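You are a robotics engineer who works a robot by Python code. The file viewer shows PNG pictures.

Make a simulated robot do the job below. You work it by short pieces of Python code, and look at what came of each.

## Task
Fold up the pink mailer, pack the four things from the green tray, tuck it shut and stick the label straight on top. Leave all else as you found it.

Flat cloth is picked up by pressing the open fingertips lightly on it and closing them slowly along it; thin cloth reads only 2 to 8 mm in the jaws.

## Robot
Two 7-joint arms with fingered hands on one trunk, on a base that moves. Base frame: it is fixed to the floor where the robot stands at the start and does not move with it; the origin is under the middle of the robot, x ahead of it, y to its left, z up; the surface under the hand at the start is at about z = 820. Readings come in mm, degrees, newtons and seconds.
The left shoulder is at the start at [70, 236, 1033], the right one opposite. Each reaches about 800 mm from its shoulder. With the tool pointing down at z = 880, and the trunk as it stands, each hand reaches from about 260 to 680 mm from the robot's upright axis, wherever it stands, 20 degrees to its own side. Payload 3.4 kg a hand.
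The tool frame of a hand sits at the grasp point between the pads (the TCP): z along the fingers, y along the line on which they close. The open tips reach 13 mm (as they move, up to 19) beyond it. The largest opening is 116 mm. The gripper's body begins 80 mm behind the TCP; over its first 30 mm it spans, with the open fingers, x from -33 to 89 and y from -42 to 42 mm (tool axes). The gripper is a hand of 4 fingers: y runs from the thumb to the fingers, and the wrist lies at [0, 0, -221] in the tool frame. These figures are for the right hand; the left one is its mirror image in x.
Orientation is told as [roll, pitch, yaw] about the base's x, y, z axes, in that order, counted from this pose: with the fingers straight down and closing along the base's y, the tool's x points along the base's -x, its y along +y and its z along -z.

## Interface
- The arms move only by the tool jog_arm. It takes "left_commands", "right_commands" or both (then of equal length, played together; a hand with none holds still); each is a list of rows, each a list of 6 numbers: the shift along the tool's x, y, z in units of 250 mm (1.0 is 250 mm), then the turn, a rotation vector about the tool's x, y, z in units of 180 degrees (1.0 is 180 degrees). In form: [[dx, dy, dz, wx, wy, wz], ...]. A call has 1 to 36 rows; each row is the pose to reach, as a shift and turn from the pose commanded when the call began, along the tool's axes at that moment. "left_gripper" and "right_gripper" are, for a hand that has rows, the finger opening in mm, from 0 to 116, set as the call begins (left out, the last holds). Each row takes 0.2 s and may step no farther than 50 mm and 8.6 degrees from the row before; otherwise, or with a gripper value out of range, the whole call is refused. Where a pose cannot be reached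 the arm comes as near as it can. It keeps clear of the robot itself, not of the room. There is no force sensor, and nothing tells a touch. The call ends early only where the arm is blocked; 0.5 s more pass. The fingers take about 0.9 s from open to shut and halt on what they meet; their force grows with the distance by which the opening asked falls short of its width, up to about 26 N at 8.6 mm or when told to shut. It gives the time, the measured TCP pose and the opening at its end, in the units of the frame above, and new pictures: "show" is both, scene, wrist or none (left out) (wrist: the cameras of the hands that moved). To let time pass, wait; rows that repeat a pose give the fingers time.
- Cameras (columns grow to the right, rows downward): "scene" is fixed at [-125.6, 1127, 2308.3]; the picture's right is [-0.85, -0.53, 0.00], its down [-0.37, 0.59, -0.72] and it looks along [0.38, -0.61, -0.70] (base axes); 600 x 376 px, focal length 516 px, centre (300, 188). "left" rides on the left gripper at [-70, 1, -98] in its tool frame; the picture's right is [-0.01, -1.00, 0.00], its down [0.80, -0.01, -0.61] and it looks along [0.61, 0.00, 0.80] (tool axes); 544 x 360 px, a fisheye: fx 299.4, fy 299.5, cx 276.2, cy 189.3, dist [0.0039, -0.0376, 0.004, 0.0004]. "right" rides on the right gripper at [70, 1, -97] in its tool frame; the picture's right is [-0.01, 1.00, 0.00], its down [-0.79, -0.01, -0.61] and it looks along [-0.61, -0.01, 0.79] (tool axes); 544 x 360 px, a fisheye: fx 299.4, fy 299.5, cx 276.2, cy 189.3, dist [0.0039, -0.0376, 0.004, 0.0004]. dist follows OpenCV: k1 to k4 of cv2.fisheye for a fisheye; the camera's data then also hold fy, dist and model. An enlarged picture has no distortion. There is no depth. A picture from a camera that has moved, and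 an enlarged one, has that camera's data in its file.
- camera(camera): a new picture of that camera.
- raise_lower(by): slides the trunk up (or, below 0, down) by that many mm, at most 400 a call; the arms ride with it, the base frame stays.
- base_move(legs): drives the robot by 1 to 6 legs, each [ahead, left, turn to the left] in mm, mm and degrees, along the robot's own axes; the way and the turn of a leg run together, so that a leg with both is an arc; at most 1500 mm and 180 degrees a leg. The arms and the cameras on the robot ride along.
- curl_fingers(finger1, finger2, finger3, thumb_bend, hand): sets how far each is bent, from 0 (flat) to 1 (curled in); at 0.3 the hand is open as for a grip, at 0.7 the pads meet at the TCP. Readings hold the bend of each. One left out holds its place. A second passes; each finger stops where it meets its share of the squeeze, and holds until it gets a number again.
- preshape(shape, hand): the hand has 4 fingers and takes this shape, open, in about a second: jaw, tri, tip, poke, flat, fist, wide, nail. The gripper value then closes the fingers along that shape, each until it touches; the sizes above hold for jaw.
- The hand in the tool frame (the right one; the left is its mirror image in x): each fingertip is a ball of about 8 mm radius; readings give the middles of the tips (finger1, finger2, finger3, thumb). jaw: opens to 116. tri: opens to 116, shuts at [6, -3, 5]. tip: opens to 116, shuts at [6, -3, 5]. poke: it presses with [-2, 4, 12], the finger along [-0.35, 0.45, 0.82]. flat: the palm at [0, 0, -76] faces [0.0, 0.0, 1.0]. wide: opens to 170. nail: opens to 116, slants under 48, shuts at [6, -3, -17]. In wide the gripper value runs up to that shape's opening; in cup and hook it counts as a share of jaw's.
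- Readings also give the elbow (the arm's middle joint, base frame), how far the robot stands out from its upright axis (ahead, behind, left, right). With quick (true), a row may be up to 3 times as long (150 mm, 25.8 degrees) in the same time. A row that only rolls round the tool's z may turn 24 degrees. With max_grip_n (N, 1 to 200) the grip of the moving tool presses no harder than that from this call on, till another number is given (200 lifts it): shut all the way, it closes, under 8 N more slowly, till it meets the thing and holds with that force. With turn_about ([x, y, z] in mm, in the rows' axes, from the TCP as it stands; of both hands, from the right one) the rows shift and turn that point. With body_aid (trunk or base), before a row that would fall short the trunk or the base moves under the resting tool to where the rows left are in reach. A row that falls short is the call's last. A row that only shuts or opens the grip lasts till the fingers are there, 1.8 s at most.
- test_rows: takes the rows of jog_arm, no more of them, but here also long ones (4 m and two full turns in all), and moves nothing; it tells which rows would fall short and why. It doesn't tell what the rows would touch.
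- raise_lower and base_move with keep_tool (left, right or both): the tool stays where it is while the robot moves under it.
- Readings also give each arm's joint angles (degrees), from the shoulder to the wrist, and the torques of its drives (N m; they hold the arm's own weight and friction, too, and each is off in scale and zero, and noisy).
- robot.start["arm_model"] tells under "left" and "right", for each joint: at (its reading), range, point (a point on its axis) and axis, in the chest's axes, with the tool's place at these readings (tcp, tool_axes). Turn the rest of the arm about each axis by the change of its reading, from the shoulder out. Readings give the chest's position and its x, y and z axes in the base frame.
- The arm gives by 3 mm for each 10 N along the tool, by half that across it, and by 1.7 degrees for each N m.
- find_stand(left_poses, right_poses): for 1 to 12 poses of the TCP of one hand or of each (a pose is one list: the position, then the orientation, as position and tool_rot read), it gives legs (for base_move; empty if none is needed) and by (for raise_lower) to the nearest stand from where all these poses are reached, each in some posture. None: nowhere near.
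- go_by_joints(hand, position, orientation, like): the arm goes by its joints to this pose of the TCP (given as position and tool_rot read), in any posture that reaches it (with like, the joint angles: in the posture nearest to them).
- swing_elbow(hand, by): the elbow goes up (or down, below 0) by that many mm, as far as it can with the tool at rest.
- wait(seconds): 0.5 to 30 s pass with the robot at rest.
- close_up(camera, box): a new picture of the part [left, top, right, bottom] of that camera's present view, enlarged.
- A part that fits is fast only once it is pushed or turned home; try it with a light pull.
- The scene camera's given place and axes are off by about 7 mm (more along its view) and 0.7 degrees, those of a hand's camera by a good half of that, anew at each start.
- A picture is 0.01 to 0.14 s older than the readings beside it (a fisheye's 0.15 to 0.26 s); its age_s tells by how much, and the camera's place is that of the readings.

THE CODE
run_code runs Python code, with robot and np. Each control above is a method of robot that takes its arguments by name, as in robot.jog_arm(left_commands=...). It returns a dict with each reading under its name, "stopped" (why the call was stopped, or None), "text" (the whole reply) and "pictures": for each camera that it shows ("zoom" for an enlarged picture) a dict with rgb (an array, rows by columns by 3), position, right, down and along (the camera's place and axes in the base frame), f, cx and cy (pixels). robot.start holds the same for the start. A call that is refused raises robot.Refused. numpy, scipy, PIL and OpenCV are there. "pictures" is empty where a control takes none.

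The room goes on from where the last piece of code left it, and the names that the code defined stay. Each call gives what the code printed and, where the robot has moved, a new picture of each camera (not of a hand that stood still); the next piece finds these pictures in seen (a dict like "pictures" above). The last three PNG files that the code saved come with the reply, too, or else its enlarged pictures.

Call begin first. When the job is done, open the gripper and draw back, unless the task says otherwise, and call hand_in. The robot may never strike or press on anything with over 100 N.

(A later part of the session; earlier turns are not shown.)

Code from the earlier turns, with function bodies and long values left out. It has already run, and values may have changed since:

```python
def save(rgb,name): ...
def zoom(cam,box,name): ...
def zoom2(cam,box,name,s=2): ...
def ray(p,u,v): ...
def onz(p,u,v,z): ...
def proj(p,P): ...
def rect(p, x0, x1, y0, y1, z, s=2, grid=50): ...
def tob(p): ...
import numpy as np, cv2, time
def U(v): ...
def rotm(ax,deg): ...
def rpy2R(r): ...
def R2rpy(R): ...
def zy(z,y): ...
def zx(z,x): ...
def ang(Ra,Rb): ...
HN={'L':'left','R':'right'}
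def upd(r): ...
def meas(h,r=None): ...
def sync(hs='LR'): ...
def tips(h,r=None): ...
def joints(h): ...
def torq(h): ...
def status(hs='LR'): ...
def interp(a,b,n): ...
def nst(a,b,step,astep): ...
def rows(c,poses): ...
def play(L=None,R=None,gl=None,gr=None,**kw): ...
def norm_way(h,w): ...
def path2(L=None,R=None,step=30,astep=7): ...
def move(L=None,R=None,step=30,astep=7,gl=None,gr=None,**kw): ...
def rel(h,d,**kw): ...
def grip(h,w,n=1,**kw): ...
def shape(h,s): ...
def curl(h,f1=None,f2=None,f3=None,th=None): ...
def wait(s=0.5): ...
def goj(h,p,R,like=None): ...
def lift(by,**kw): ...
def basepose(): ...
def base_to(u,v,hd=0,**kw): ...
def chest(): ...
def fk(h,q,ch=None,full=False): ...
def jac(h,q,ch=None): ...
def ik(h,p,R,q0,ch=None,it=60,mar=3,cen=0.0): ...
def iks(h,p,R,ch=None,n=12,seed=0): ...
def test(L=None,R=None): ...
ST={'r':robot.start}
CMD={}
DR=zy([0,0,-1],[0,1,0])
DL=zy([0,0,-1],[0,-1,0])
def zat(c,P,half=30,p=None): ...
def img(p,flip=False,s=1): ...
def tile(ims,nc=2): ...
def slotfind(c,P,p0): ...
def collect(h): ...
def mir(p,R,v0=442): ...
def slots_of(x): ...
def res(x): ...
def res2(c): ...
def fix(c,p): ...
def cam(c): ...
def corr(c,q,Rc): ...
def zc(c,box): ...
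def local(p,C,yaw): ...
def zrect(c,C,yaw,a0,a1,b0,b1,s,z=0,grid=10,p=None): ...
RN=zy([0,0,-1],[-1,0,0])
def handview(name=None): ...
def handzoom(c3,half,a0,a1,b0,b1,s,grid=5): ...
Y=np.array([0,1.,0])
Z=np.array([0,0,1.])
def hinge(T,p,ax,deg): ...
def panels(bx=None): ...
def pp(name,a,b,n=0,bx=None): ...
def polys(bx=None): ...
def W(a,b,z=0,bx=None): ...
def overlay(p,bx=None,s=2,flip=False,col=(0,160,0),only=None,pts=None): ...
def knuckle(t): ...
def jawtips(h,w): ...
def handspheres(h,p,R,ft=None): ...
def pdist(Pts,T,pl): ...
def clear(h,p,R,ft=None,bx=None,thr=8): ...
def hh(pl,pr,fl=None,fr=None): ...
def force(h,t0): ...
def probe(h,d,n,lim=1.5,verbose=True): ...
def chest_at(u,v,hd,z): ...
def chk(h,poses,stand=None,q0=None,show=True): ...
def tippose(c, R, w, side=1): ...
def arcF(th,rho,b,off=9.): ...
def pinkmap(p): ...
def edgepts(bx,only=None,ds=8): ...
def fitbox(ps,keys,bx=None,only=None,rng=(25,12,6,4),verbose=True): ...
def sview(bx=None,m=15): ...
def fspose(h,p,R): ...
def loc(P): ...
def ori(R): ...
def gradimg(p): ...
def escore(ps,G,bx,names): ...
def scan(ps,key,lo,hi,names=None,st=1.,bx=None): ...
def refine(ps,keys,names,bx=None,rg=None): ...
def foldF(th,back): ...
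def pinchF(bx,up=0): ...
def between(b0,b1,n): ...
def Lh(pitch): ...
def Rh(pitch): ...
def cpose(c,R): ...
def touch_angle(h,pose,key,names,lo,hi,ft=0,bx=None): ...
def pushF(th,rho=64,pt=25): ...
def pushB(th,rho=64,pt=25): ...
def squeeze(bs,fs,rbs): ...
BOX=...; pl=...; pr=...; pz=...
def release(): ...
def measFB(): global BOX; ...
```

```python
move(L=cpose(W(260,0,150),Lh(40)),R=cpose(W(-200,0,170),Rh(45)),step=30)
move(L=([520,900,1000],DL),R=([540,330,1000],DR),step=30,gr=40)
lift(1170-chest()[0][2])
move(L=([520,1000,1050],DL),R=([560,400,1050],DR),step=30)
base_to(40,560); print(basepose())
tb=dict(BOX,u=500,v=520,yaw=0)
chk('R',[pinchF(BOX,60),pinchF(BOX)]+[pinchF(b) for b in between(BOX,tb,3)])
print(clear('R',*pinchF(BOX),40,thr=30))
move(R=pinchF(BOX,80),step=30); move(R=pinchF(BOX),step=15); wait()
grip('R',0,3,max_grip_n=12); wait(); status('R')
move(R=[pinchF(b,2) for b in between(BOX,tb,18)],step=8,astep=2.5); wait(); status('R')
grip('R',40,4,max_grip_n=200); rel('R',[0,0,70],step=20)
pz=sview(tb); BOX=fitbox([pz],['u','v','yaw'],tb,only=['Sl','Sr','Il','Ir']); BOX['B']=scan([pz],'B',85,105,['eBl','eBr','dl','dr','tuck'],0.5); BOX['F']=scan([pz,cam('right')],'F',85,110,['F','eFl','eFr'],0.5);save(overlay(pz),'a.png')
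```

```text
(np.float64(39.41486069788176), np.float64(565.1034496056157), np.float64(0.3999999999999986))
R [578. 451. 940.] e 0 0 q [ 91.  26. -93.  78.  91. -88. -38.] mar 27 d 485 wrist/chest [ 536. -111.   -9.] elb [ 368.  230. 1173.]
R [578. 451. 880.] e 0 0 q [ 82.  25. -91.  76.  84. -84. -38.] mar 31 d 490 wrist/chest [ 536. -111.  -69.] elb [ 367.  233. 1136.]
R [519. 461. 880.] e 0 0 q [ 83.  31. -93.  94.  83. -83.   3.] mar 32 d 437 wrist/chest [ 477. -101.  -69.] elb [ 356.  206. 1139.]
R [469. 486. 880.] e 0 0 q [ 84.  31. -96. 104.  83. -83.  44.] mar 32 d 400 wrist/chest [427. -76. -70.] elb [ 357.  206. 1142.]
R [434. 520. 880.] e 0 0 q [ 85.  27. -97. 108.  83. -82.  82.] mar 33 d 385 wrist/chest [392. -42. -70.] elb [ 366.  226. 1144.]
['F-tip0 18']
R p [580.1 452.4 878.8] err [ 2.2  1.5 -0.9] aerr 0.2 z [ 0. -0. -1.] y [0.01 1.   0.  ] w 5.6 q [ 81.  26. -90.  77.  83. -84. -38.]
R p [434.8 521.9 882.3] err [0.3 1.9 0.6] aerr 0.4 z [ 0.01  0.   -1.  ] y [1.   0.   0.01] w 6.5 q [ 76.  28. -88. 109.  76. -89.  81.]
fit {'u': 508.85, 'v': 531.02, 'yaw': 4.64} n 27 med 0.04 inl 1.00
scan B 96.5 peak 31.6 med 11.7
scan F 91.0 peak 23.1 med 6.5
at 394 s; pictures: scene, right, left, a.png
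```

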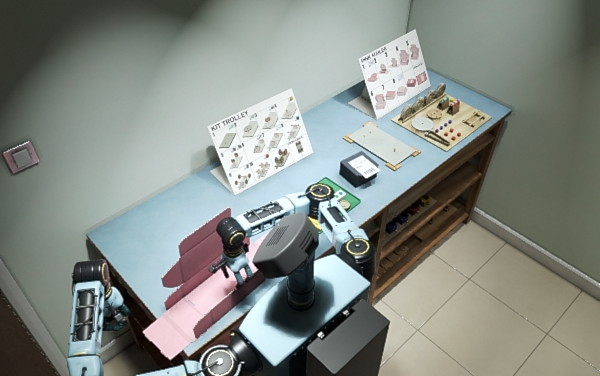

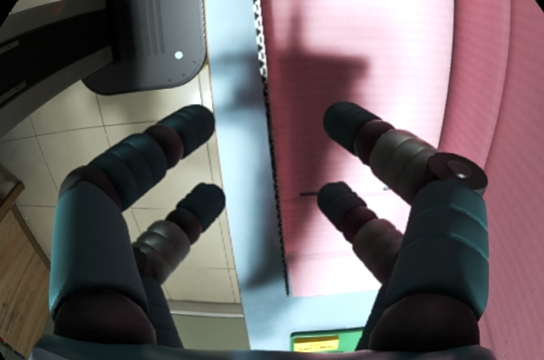

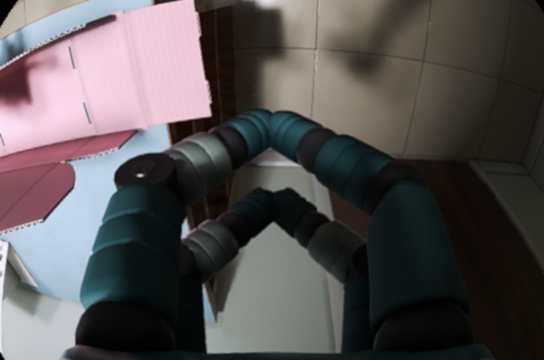

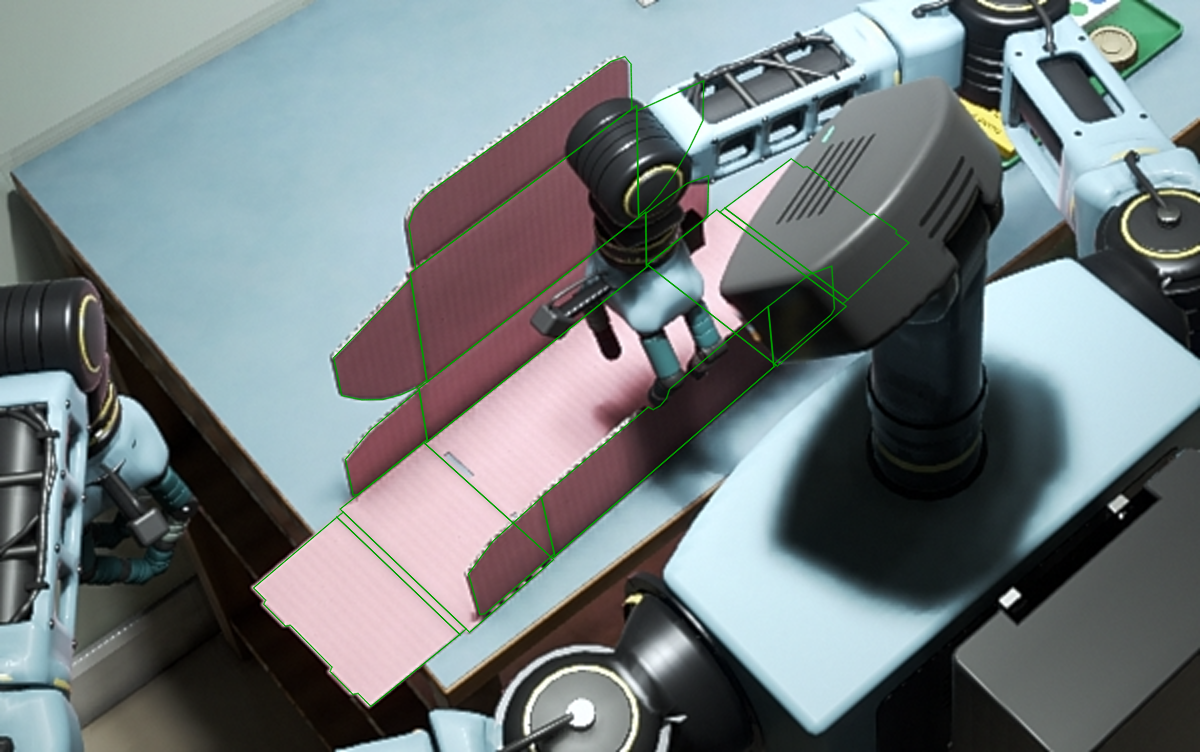

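```python
RSIDE=rotm(Z,90)@rotm(Y,-35)@DR; LSIDE=mir([0,0,0],RSIDE)[1]
move(R=(CMD['R'][0]+[0,0,40],None))
move(R=([440,300,1000],DR),step=35,gr=116)
move(R=(W(0,-300,110),ori(RSIDE)),L=(W(0,330,110),ori(LSIDE)),gl=116,step=35); wait(); status()
def sideviews():
    pz=sview(); pl=cam('left'); pr=cam('right')
    zl=zat('left',W(0,100,70),115,pl); zr=zat('right',W(0,-100,70),115,pr)
    return pz,zl,zr
pz,zl,zr=sideviews()
BOX=fitbox([pz,zl,zr],['u','v','yaw'],only=['Sl','Sr','Il','Ir'],rng=(8,5,3))
BOX['B']=scan([pz,zl,zr],'B',85,105,['eBl','eBr'],0.5); BOX['F']=scan([pz,zl,zr],'F',85,110,['F','eFl','eFr'],0.5); BOX['lid']=scan([pz,zl,zr],'lid',-8,8,['dl','dr','tuck'],0.5)
save(overlay(pz),'a.png'); save(overlay(zl,flip=True),'b.png'); save(overlay(zr,flip=True),'c.png')
```

```text
L p [483.5 860.7 927.5] err [ 1.3  0.7 -2.5] aerr 0.3 z [ 0.04 -0.57 -0.82] y [-1.   -0.08  0.  ] w 115.0 q [  74.   81.  -84.  101.  120.  -68. -164.]
R p [531.9 234.3 932. ] err [-1.3  2.3  2. ] aerr 2.4 z [-0.03  0.56 -0.83] y [-1.   -0.04  0.01] w 116.0 q [  49.   62.  -43.   79.  105.  -92. -172.]
fit {'u': 507.58, 'v': 533.85, 'yaw': 4.42} n 98 med 0.67 inl 0.90
scan B 97.0 peak 23.8 med 10.3
scan F 93.5 peak 46.6 med 12.6
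scan lid -1.0 peak 77.3 med 24.3
at 403 s; pictures: scene, right, left, a.png, b.png, c.png
```

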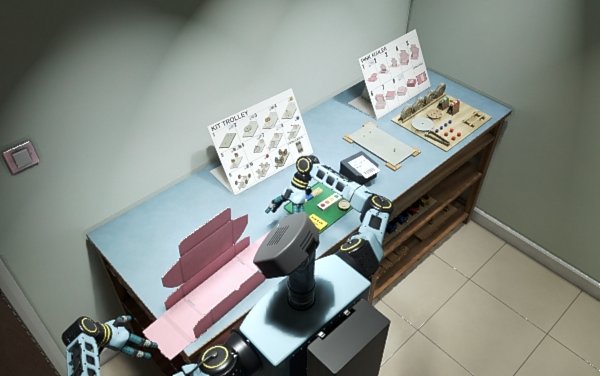

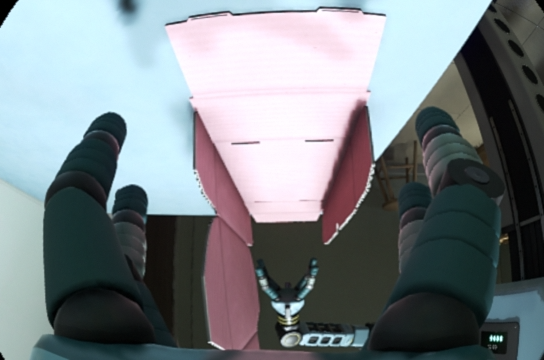

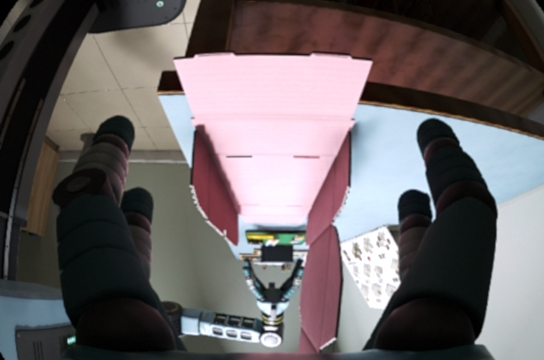

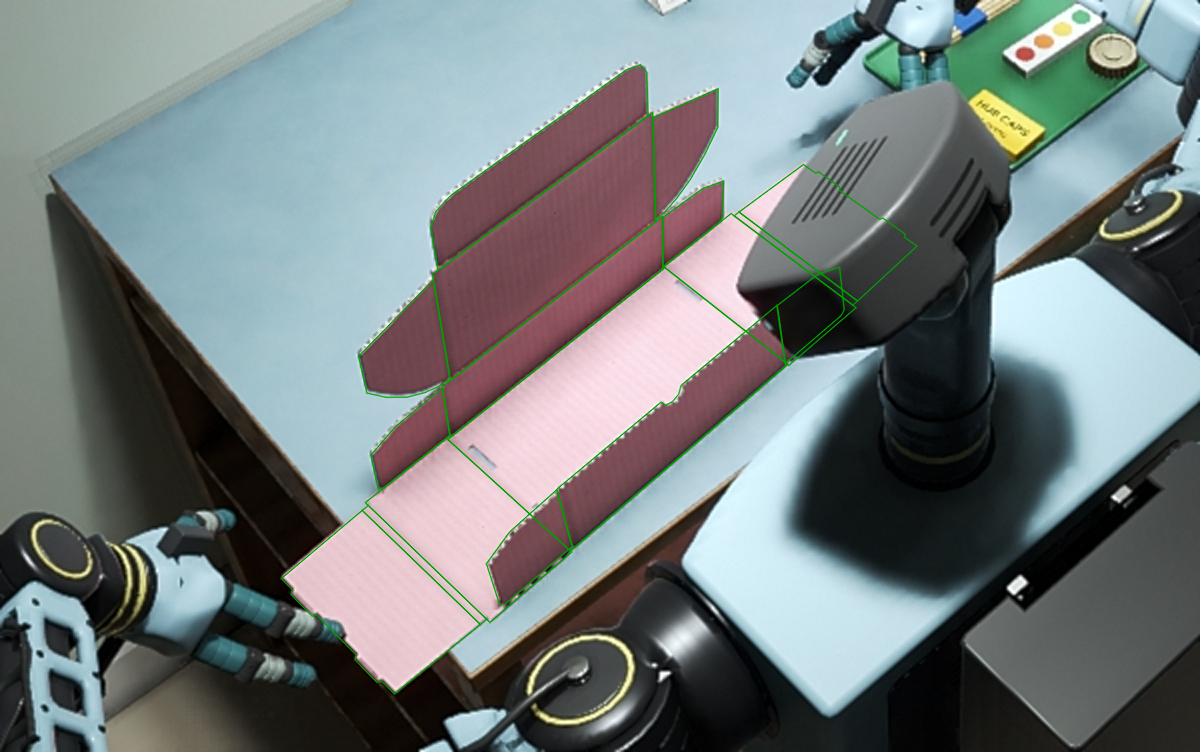

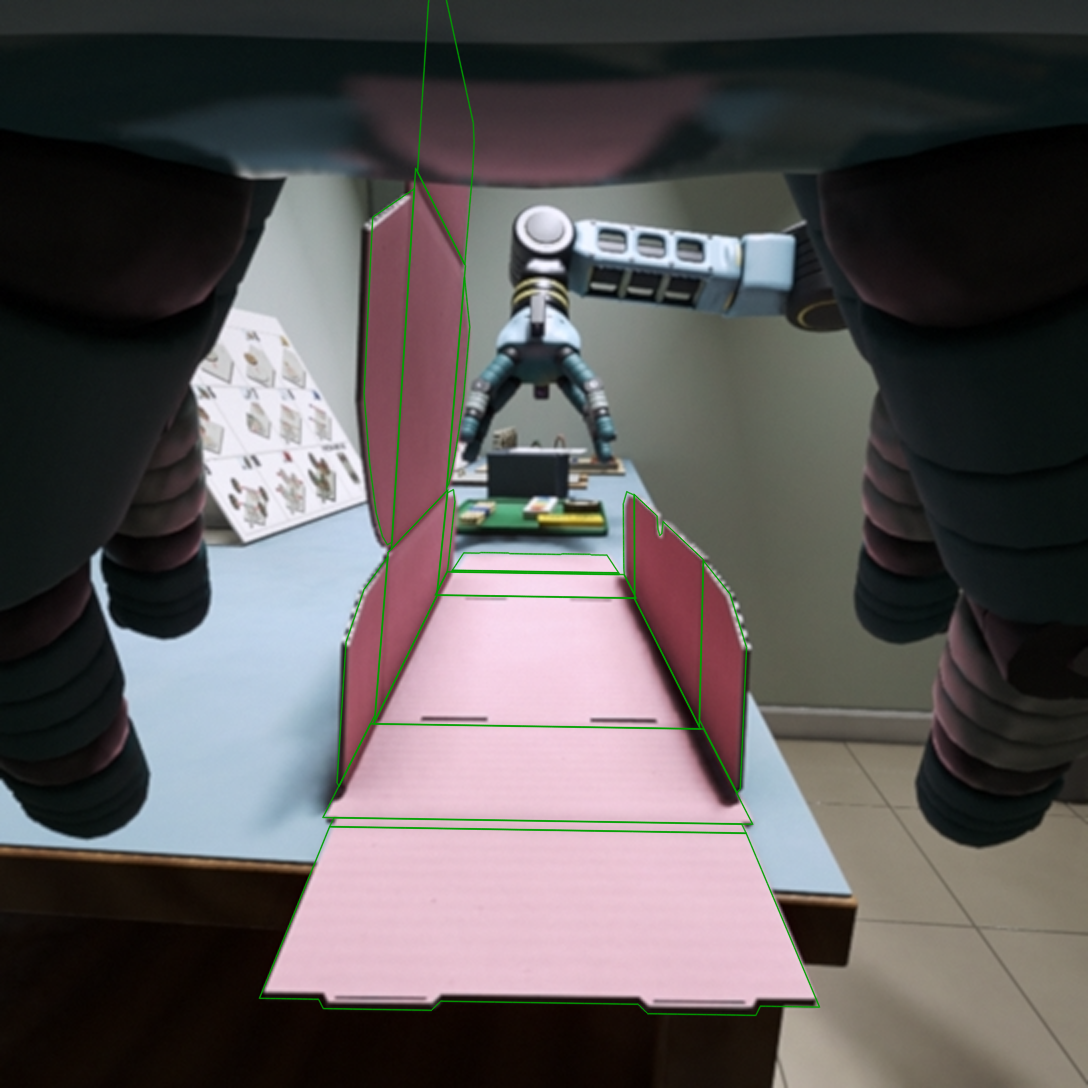

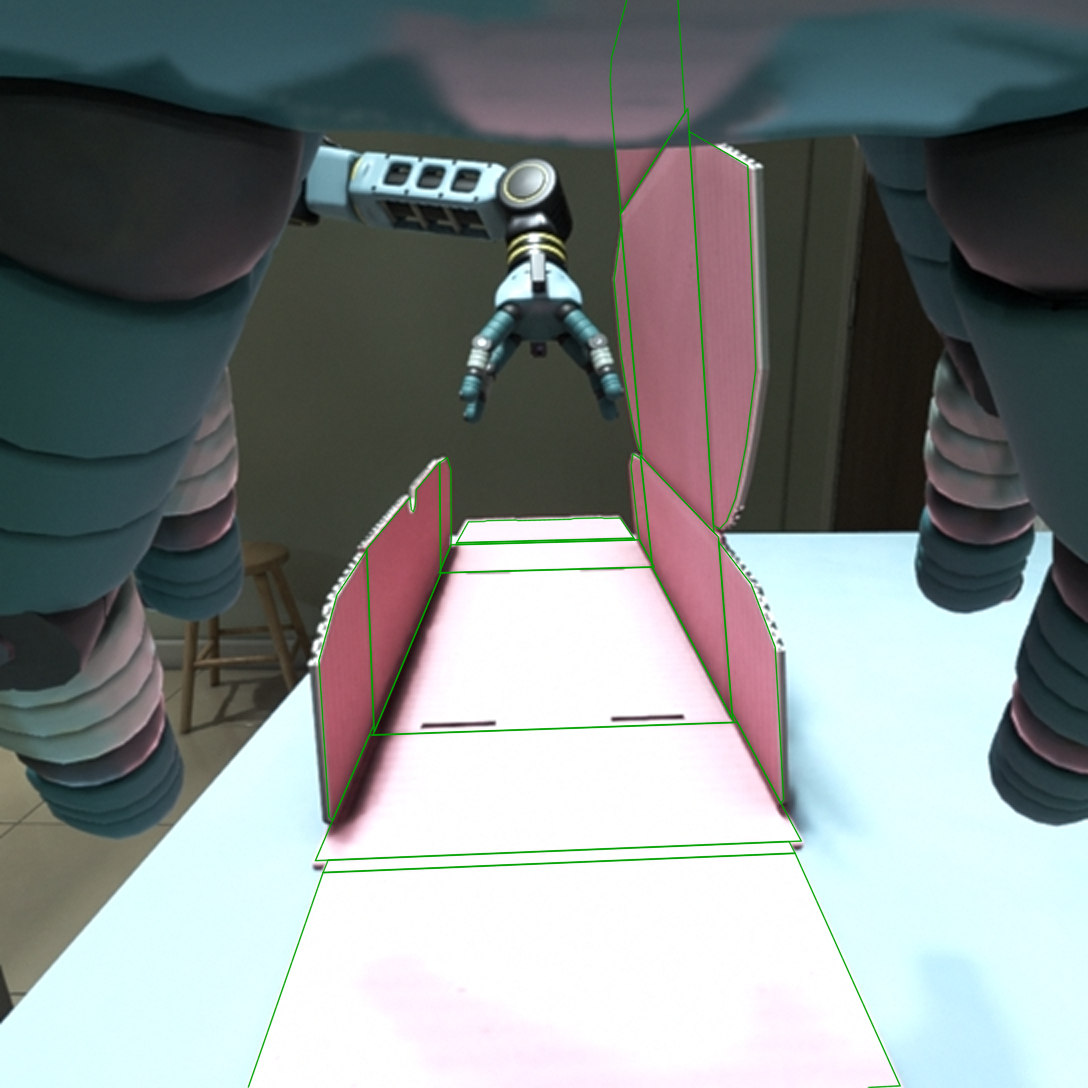

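```python
t0=time.time(); wait(30); print(time.time()-t0)
pz,zl,zr=sideviews()
for k,n in (('B',['eBl','eBr']),('F',['F','eFl','eFr'])): scan([pz,zl,zr],k,85,105,n,0.5)
scan([pz,zl,zr],'lid',-8,8,['dl','dr','tuck'],0.5)
save(overlay(zl,flip=True),'b.png')
```

```text
13.481192588806152
scan B 96.5 peak 23.9 med 10.5
scan F 93.5 peak 46.4 med 17.0
scan lid -1.0 peak 77.1 med 24.5
at 433 s; pictures: scene, b.png
```

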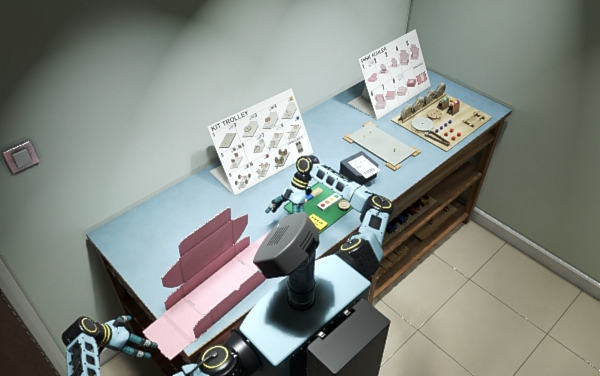

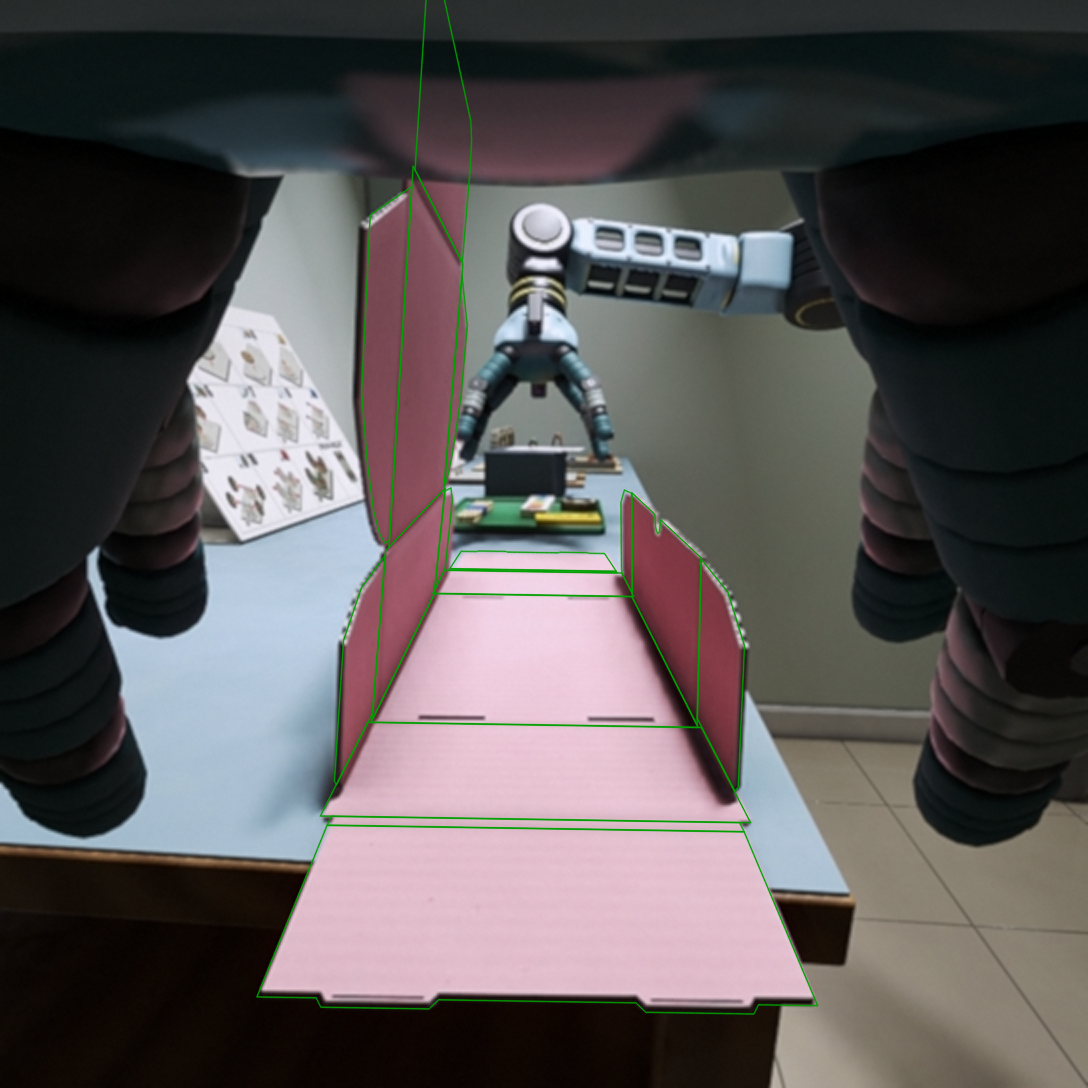

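```python
move(L=([470,800,1020],DL),R=([440,250,1020],DR),gr=0,step=35)
base_to(5,520); print(basepose())
def holdpose(h,a,b,z=6.5): return (W(a,b,z),ori(DL if h=='L' else DR))
def dohold(h,a,b,z=6.5,w=116):
    p=holdpose(h,a,b,z); print('hold clear',clear(h,p[0]+[0,0,10],p[1],w,thr=6))
    move(**{h:(W(a,b,115),p[1]),('gl' if h=='L' else 'gr'):w},step=30); move(**{h:(W(a,b,20),None)},step=20); wait(); t0=torq(h)
    move(**{h:p},step=4); wait(); print('hold force',force(h,t0).round(1)); return t0
RP=ori(rotm(Y,-58)@RN)
def pushLid(th,rho=150,b=-72):
    bx=dict(BOX,B=th,lid=-0.48*max(0,96.5-th)); return cpose(pp('lid',76.5+rho,b,12,bx),RP)
chk('R',[pushLid(t) for t in (104,80,55)])
for t in (104,80,55): print(hh(holdpose('L',-20,45),pushLid(t),116,0),clear('R',*pushLid(t),0,dict(BOX,B=t,lid=-0.48*max(0,96.5-t))))
tL=dohold('L',-20,45)
move(R=[cpose(W(-60,-150,170),RP),pushLid(106)],step=30); 
def easeB(th):
    move(R=[pushLid(t) for t in np.arange(98,th-0.1,-3)]+[pushLid(th)],step=9); wait(0.5)
    pz=sview(dict(BOX,B=th)); b=scan([pz],'B',th-10,th+15,['eBl','eBr'],0.5); l=scan([pz],'lid',-30,0,['dl','dr','tuck'],0.5,dict(BOX,B=b))
    save(overlay(pz,dict(BOX,B=b,lid=l)),'c.png')
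    move(R=[pushLid(t) for t in np.arange(th,104,4)],step=12); wait(1)
    pz=sview(); BOX.update(fitbox([pz],['u','v','yaw'],only=['Sl','Sr','Il','Ir'],rng=(8,5,3)))
    BOX['B']=scan([pz],'B',80,100,['eBl','eBr'],0.5); BOX['lid']=scan([pz],'lid',-10,10,['dl','dr','tuck'],0.5); save(overlay(pz),'a.png')
easeB(65)
```

```text
(np.float64(4.2531610403138735), np.float64(519.0741667827104), np.float64(0.29999999999999893))
R [537. 464. 966.] e 0 0 q [ 69.  35. -89. 121.  11. -82. -94.] mar 23 d 336 wrist/chest [ 342.  -71. -101.] elb [ 301.  149. 1099.]
R [609. 469. 973.] e 0 0 q [  71.   30.  -86.  105.   16.  -73. -100.] mar 39 d 398 wrist/chest [413. -65. -95.] elb [ 315.  170. 1105.]
R [681. 475. 939.] e 0 0 q [  69.   22.  -85.   83.   16.  -59. -104.] mar 45 d 471 wrist/chest [ 485.  -60. -128.] elb [ 326.  209. 1094.]
(32, 'wrist', 'body') ['lid-tip2 -3']
(28, 'wrist', 'neck') ['lid-tip2 1']
(7, 'wrist', 'wrist') ['lid-tip1 -0']
hold clear ['base-tip0 2', 'Sl-tip2 5', 'table-tip0 4']
hold force [ -0.   -2.9 -28.3]
scan B 80.0 peak 2.5 med 1.2
scan lid 0.0 peak 2.4 med 1.3
fit {'u': 508.46, 'v': 530.98, 'yaw': 4.55} n 35 med 0.68 inl 0.94
scan B 97.5 peak 5.0 med 3.3
scan lid -2.0 peak 33.0 med 8.9
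at 460 s; pictures: scene, right, left, c.png, a.png
```

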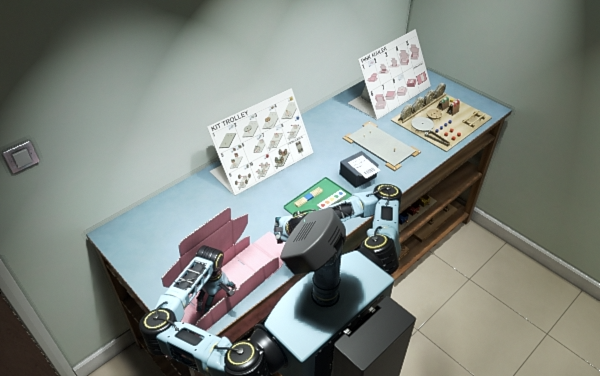

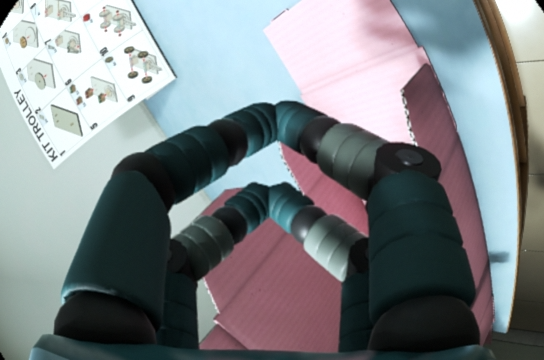

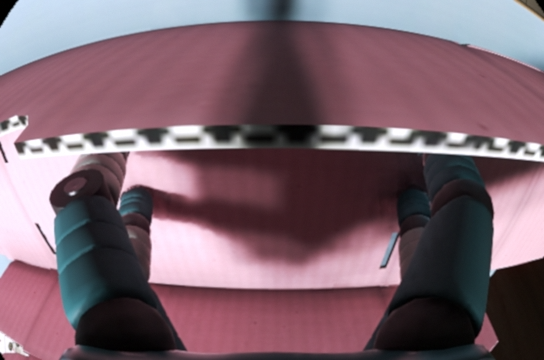

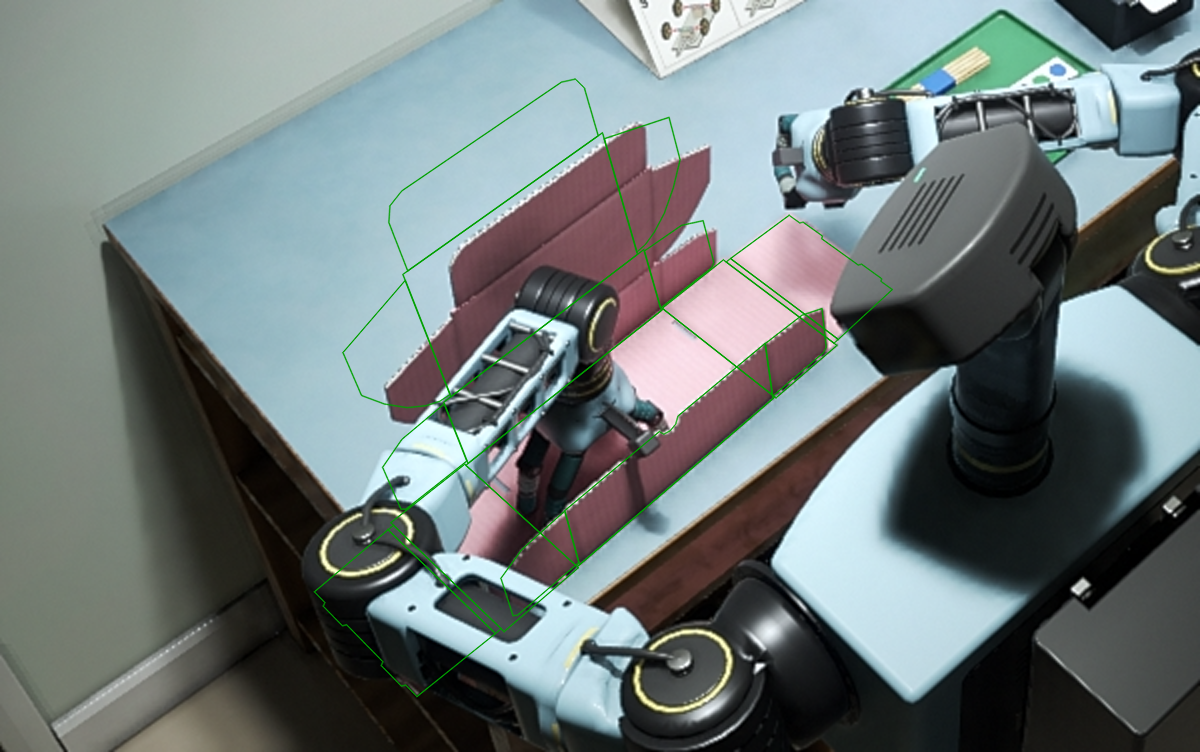

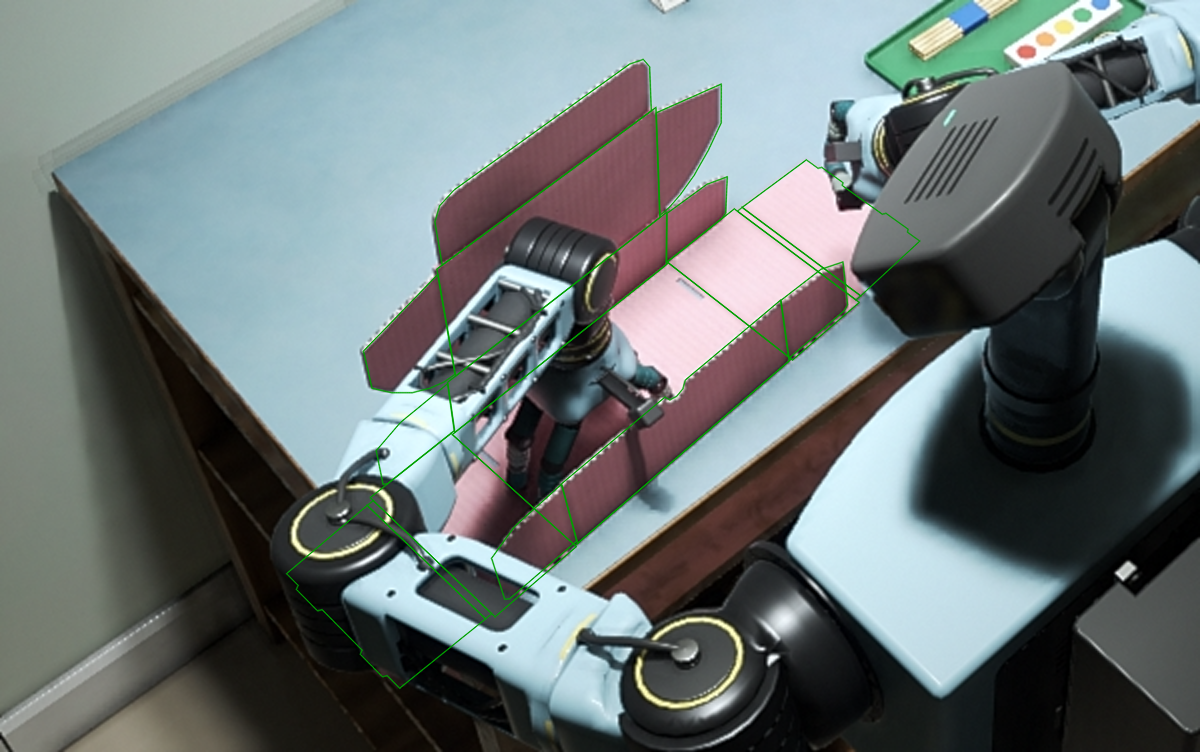

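```python
status(); print(ST['r']['text']); print(CMD['R'][0], CMD['R'][1][:,2])
```

```text
L p [484.2 576.8 834. ] err [ 0.  -0.3  7.5] aerr 0.3 z [ 0. -0. -1.] y [ 0.07 -1.    0.  ] w 115.8 q [ 76.  23. -94.  85.  77. -79. -21.]
R p [ 450.6  315.5 1003. ] err [ -94.2 -149.    34.6] aerr 37.4 z [ 0.64 -0.16 -0.75] y [-0.62  0.48 -0.62] w 0.0 q [  66.   60.  -70.  142.   40. -100.  -74.]
time: 459.6
left_position: [618.5, 429.7, 834.0]
left_tool_rot: [0.1, 0.1, 169.0]
left_gripper_width: 115.8
left_shape: jaw
left_bend: [0.3, 0.3, 0.3, 0.19]
left_fingertips: [[-18.7, 65.6, 4.9], [18.6, 66.0, 4.8], [19.4, -65.9, 3.9], [-19.0, -66.2, 5.1]]
left_joint angles: [75.6, 22.6, -94.4, 85.4, 77.3, -79.1, -21.4]
left_joint torques: [4.66, 0.16, -0.56, -0.25, 0.1, 0.16, -0.11]
left_elbow: [537.2, 719.7, 1115.9]
right_position: [517.6, 186.3, 1003.0]
right_tool_rot: [-39.6, -11.7, 46.7]
right_gripper_width: 0.0
right_shape: jaw
right_bend: [0.7, 0.72, 0.71, 0.7]
right_fingertips: [[18.7, 7.0, 5.5], [-19.0, 3.9, 3.2], [-18.7, -5.4, 3.7], [17.8, -2.1, 2.7]]
right_joint angles: [66.3, 59.5, -70.4, 142.1, 40.4, -99.5, -74.4]
right_joint torques: [6.57, 1.52, 6.66, 2.13, -0.77, 0.07, 0.13]
right_elbow: [237.2, 1.6, 1129.1]
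trunk travel left (down, up): [-692.0, 248.0]
robot x, y, heading: [140.1, 499.7, -14.9]
stands out: [525.0, 263.0, 378.0, 526.0]
chest position: [141.9, 498.1, 1184.5]
chest axes: [[0.9656, -0.2599, -0.0002], [0.2599, 0.9656, 0.001], [-0.0001, -0.001, 1.0]]
[544.89296123 464.51940491 968.40396589] [ 0.84552593  0.06535657 -0.52991926]
at 460 s; pictures: none, as the robot has not moved
```

```python
sync('R')
t=robot.test_rows(right_commands=rows(CMD['R'],[(CMD['R'][0]+[40,0,0],CMD['R'][1])])); print(t.keys()); print(t['text'])
t=robot.test_rows(right_commands=rows(CMD['R'],[(CMD['R'][0]+[-80,0,0],CMD['R'][1])])); print({k:v for k,v in t.items()})
```

```text
dict_keys(['stopped', 'text', 'every row is in reach', 'right fingertips at the last pose, as now bent (base frame)', 'pictures'])
every row is in reach
right fingertips at the last pose, as now bent (base frame): [[543.0, 166.0, 992.0], [570.0, 191.0, 1002.0], [574.0, 186.0, 1007.0], [547.0, 162.0, 999.0]]
{'stopped': None, 'text': 'right hand would fall short: row 1 (row 1: joint 4 at its end (1 is at the shoulder); short by 70.0 mm and 0.0 degrees; the last pose is in reach with the trunk moved by 150.0 mm; with body_aid the robot looks for a place from which the rows are in reach)\nright fingertips at the last pose, as now bent (base frame): [[427.0, 197.0, 992.0], [454.0, 223.0, 1002.0], [458.0, 217.0, 1008.0], [431.0, 193.0, 1000.0]]', 'right hand would fall short': 'row 1 (row 1: joint 4 at its end (1 is at the shoulder); short by 70.0 mm and 0.0 degrees; the last pose is in reach with the trunk moved by 150.0 mm; with body_aid the robot looks for a place from which the rows are in reach)', 'right fingertips at the last pose, as now bent (base frame)': [[427.0, 197.0, 992.0], [454.0, 223.0, 1002.0], [458.0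, 217.0, 1008.0], [431.0, 193.0, 1000.0]], 'pictures': {}}
at 460 s; pictures: scene
```

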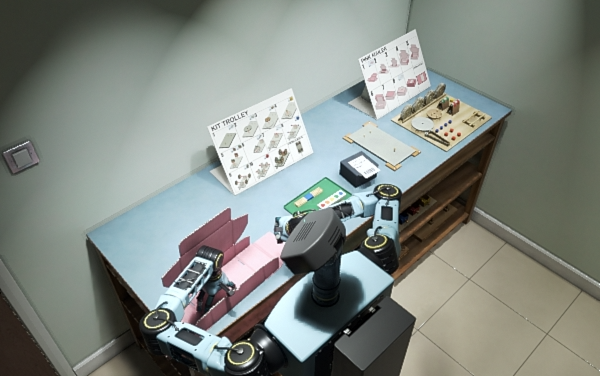

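```python
lib5=r'''
def play(L=None,R=None,gl=None,gr=None,tol=14,pre=True,**kw):
    n=max(len(L or []),len(R or [])); P={}
    if L: P['L']=list(L)+[L[-1]]*(n-len(L))
    if R: P['R']=list(R)+[R[-1]]*(n-len(R))
    i=0
    while i<n:
        m=min(36,n-i)
        while m>1 and any(ang(CMD[h][1],q[1])>170 for h in P for q in P[h][i:i+m]): m-=1
        a={}
        for h in P: a[HN[h]+'_commands']=rows(CMD[h],P[h][i:i+m])
        if pre:
            t=robot.test_rows(**a)
            if 'every row is in reach' not in t: raise RuntimeError('not moved: '+t['text'][:500])
        a.update(kw)
        if i==0:
            if gl is not None: a['left_gripper']=gl
            if gr is not None: a['right_gripper']=gr
        r=upd(robot.jog_arm(**a))
        for h in P: CMD[h]=P[h][i+m-1]
        bad=[h for h in P if np.linalg.norm(meas(h)[0]-CMD[h][0])>tol or ang(meas(h)[1],CMD[h][1])>6]
        if r['stopped'] or bad or 'short' in r['text']:
            print('STOPPED:',r['stopped'],bad); print(r['text'][:400]); status(); sync(''.join(bad) if bad else ''.join(P)); raise RuntimeError('stopped')
        i+=m
    return r
def pathclear(L=None,R=None,wl=None,wr=None,bx=None,thr=8):
    o=path2(L,R,15,5); n=max(len(o['L']),len(o['R'])); worst={}; mh=(999,)
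    for i in range(n):
        pl=o['L'][min(i,len(o['L'])-1)] if o['L'] else CMD['L']; pr=o['R'][min(i,len(o['R'])-1)] if o['R'] else CMD['R']
        for h,p,w in(('L',pl,wl),('R',pr,wr)):
            if o[h]:
                for c in clear(h,*p,w,bx,thr):
                    k,d=c.split(); k=h+':'+k.rstrip('0123'); worst[k]=min(worst.get(k,(99,))[0],float(d)),i if float(d)<worst.get(k,(99,))[0] else worst[k][1]
        d=hh(pl,pr,wl,wr)
        if d[0]<mh[0]: mh=d+(i,)
    print('pathclear n',n,worst,'hands',mh)
'''
open('lib5.py','w').write(lib5); exec(lib5)
BOX.update(u=507.8,v=533,yaw=4.45,B=96.5,lid=-1)
way=[(W(0,-170,175),CMD['R'][1]),cpose(W(20,-130,160),RP),pushLid(105)]
pathclear(R=way); chk('R',way)
move(R=way,step=25); status()
easeB(65)
```

```text
pathclear n 19 {} hands (34, 'wrist', 'body', 18)
R [521. 364. 995.] e 0 0 q [ 89.  45. -93. 122.  46. -89. -68.] mar 22 d 329 wrist/chest [ 374. -119.  -22.] elb [ 289.  109. 1178.]
R [534. 405. 983.] e 0 0 q [ 72.  48. -90. 128.  15. -77. -95.] mar 16 d 305 wrist/chest [ 340. -129.  -84.] elb [ 269.   96. 1123.]
R [535. 463. 965.] e 0 0 q [ 67.  35. -88. 121.  11. -82. -95.] mar 23 d 337 wrist/chest [ 342.  -70. -102.] elb [ 298.  148. 1092.]
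L p [484.1 576.9 833.9] err [-0.1 -0.3  7.4] aerr 0.4 z [ 0. -0. -1.] y [ 0.07 -1.    0.  ] w 115.9 q [ 76.  23. -94.  86.  77. -79. -21.]
R p [536.4 464.9 964.4] err [ 1.2  2.  -0.8] aerr 0.4 z [ 0.84  0.06 -0.53] y [-0.53 -0.04 -0.85] w 0.0 q [ 67.  35. -88. 121.  11. -83. -95.]
scan B 57.0 peak 3.4 med 1.6
scan lid 0.0 peak 20.9 med 7.7
fit {'u': 508.5, 'v': 531.64, 'yaw': 4.45} n 19 med 0.04 inl 1.00
scan B 82.5 peak 3.2 med 1.1
scan lid 7.5 peak 2.7 med 1.8
at 474 s; pictures: scene, right, c.png, a.png
```

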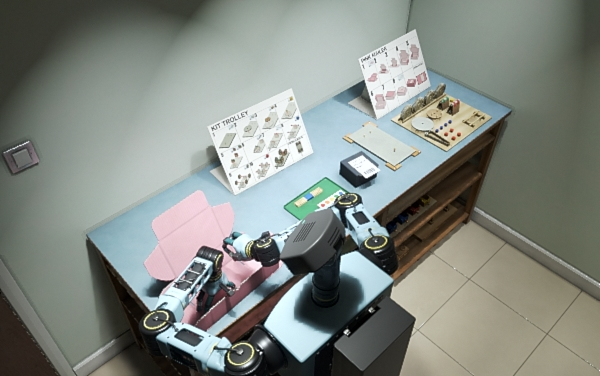

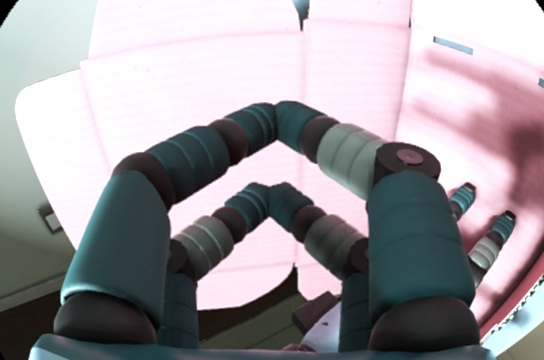

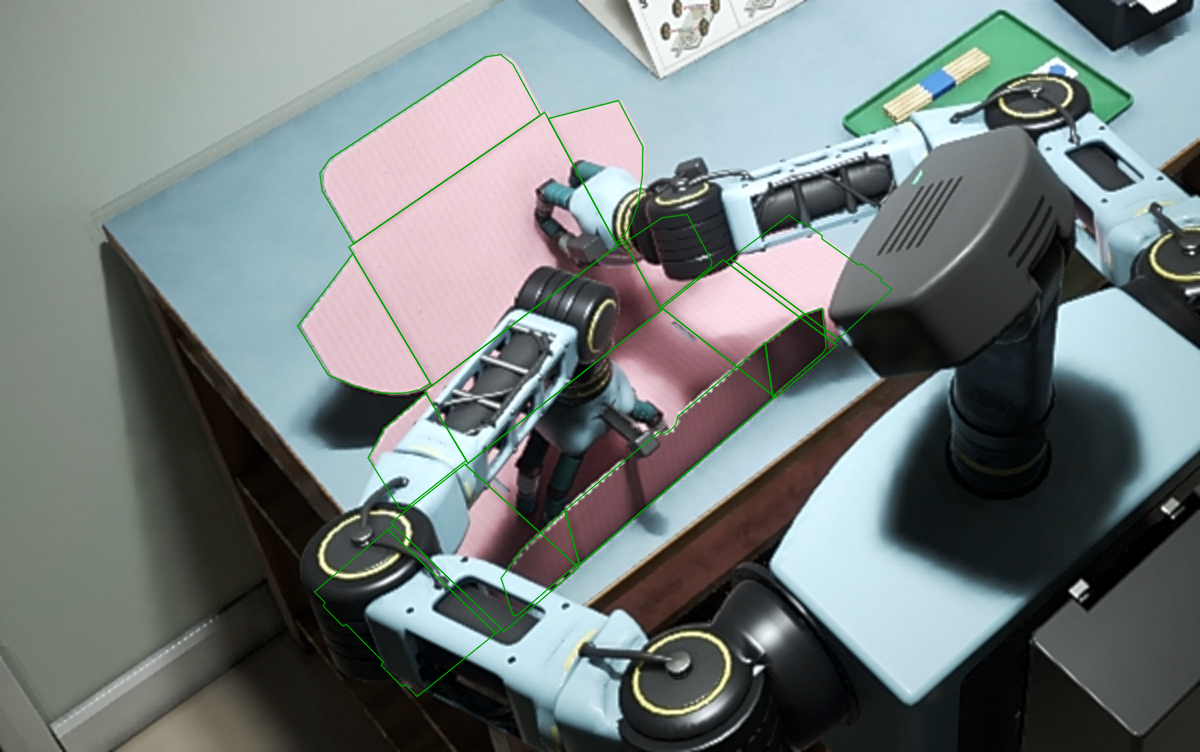

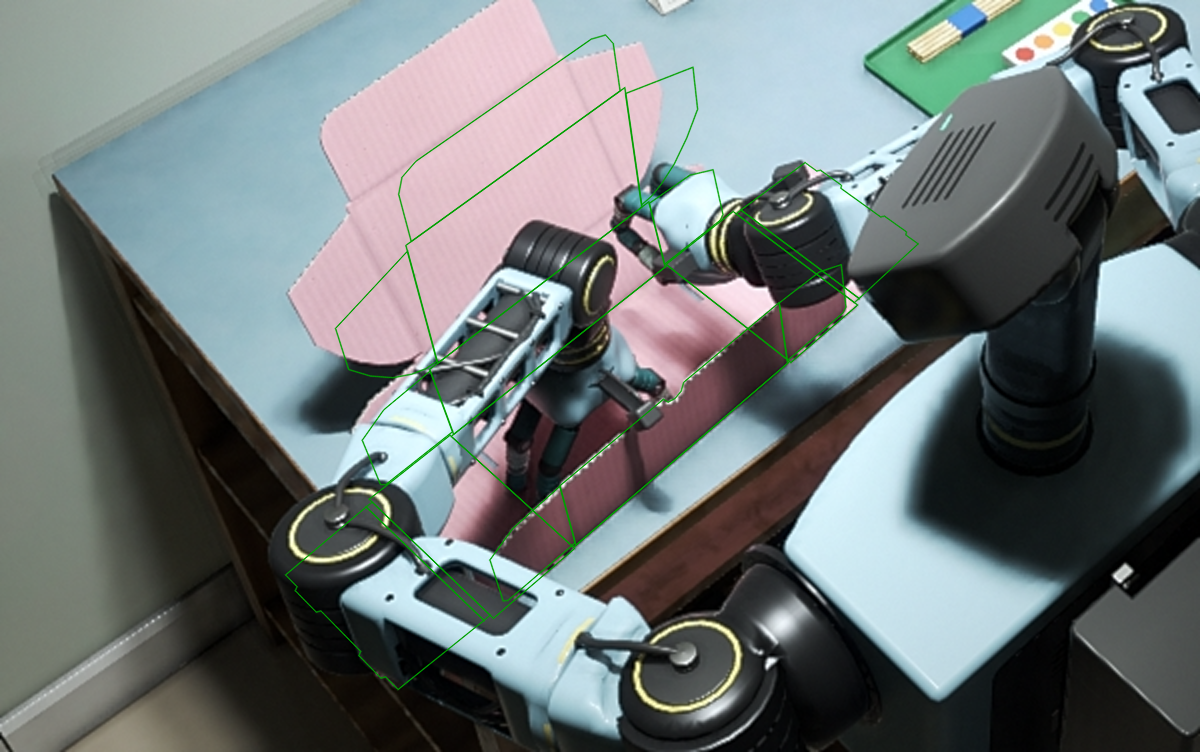

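```python
BOX['lid']=0; pz=sview(dict(BOX,B=68)); BOX['B']=scan([pz],'B',50,85,['eBl','eBr','dl','dr','tuck'],0.5); save(overlay(pz),'b.png')
move(L=(W(-20,45,130),None),R=(W(20,-200,190),ori(rotm(Y,-20)@RN)),step=25)
move(L=([480,850,1020],DL),R=([500,300,1020],DR),step=30,gr=40)
base_to(70,580); print(basepose(),chest()[0])
tb=dict(BOX,u=570,v=520,yaw=90)
way=[(W(-72,-100,170),rotm(Z,-45)@DR),pinchF(BOX,70)]
pathclear(R=way,wr=40)
move(R=way,step=30); move(R=pinchF(BOX),step=15); wait()
grip('R',0,6,max_grip_n=12); wait(1); status('R')
move(R=[pinchF(b,2) for b in between(BOX,tb,18)],step=8,astep=2.5); wait(); status('R')
grip('R',40,4,max_grip_n=200); rel('R',[0,0,70],step=20)
pz=sview(tb); BOX=fitbox([pz,cam('right')],['u','v','yaw'],tb,only=['Sl','Sr','Il','Ir']); BOX['B']=scan([pz],'B',55,85,['eBl','eBr','dl','dr','tuck'],0.5); BOX['F']=scan([pz,cam('right')],'F',80,110,['F','eFl','eFr'],0.5);save(overlay(pz),'a.png')
```

```text
scan B 67.0 peak 24.3 med 5.9
(np.float64(69.00448122731986), np.float64(580.9146594557143), np.float64(0.09999999999999964)) [  76.72351633  581.87199799 1190.3       ]
pathclear n 19 {} hands (241, 'tip0', 'cam', 18)
R p [434.2 526.  881.5] err [-1.4  0.1  0.8] aerr 0.0 z [ 0.  0. -1.] y [1.   0.08 0.  ] w 0.6 q [ 66.  32. -82. 117.  69. -94.  79.]
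R p [569.7 448.4 882.9] err [-0.3  1.6  0.2] aerr 0.1 z [-0.  0. -1.] y [-0.  1.  0.] w 0.1 q [ 75.  35. -85.  92.  78. -86. -34.]
fit {'u': 579.13, 'v': 521.32, 'yaw': 85.2} n 70 med 0.09 inl 0.89
scan B 69.5 peak 22.4 med 7.6
scan F 94.5 peak 16.6 med 8.1
at 503 s; pictures: scene, right, left, b.png, a.png
```

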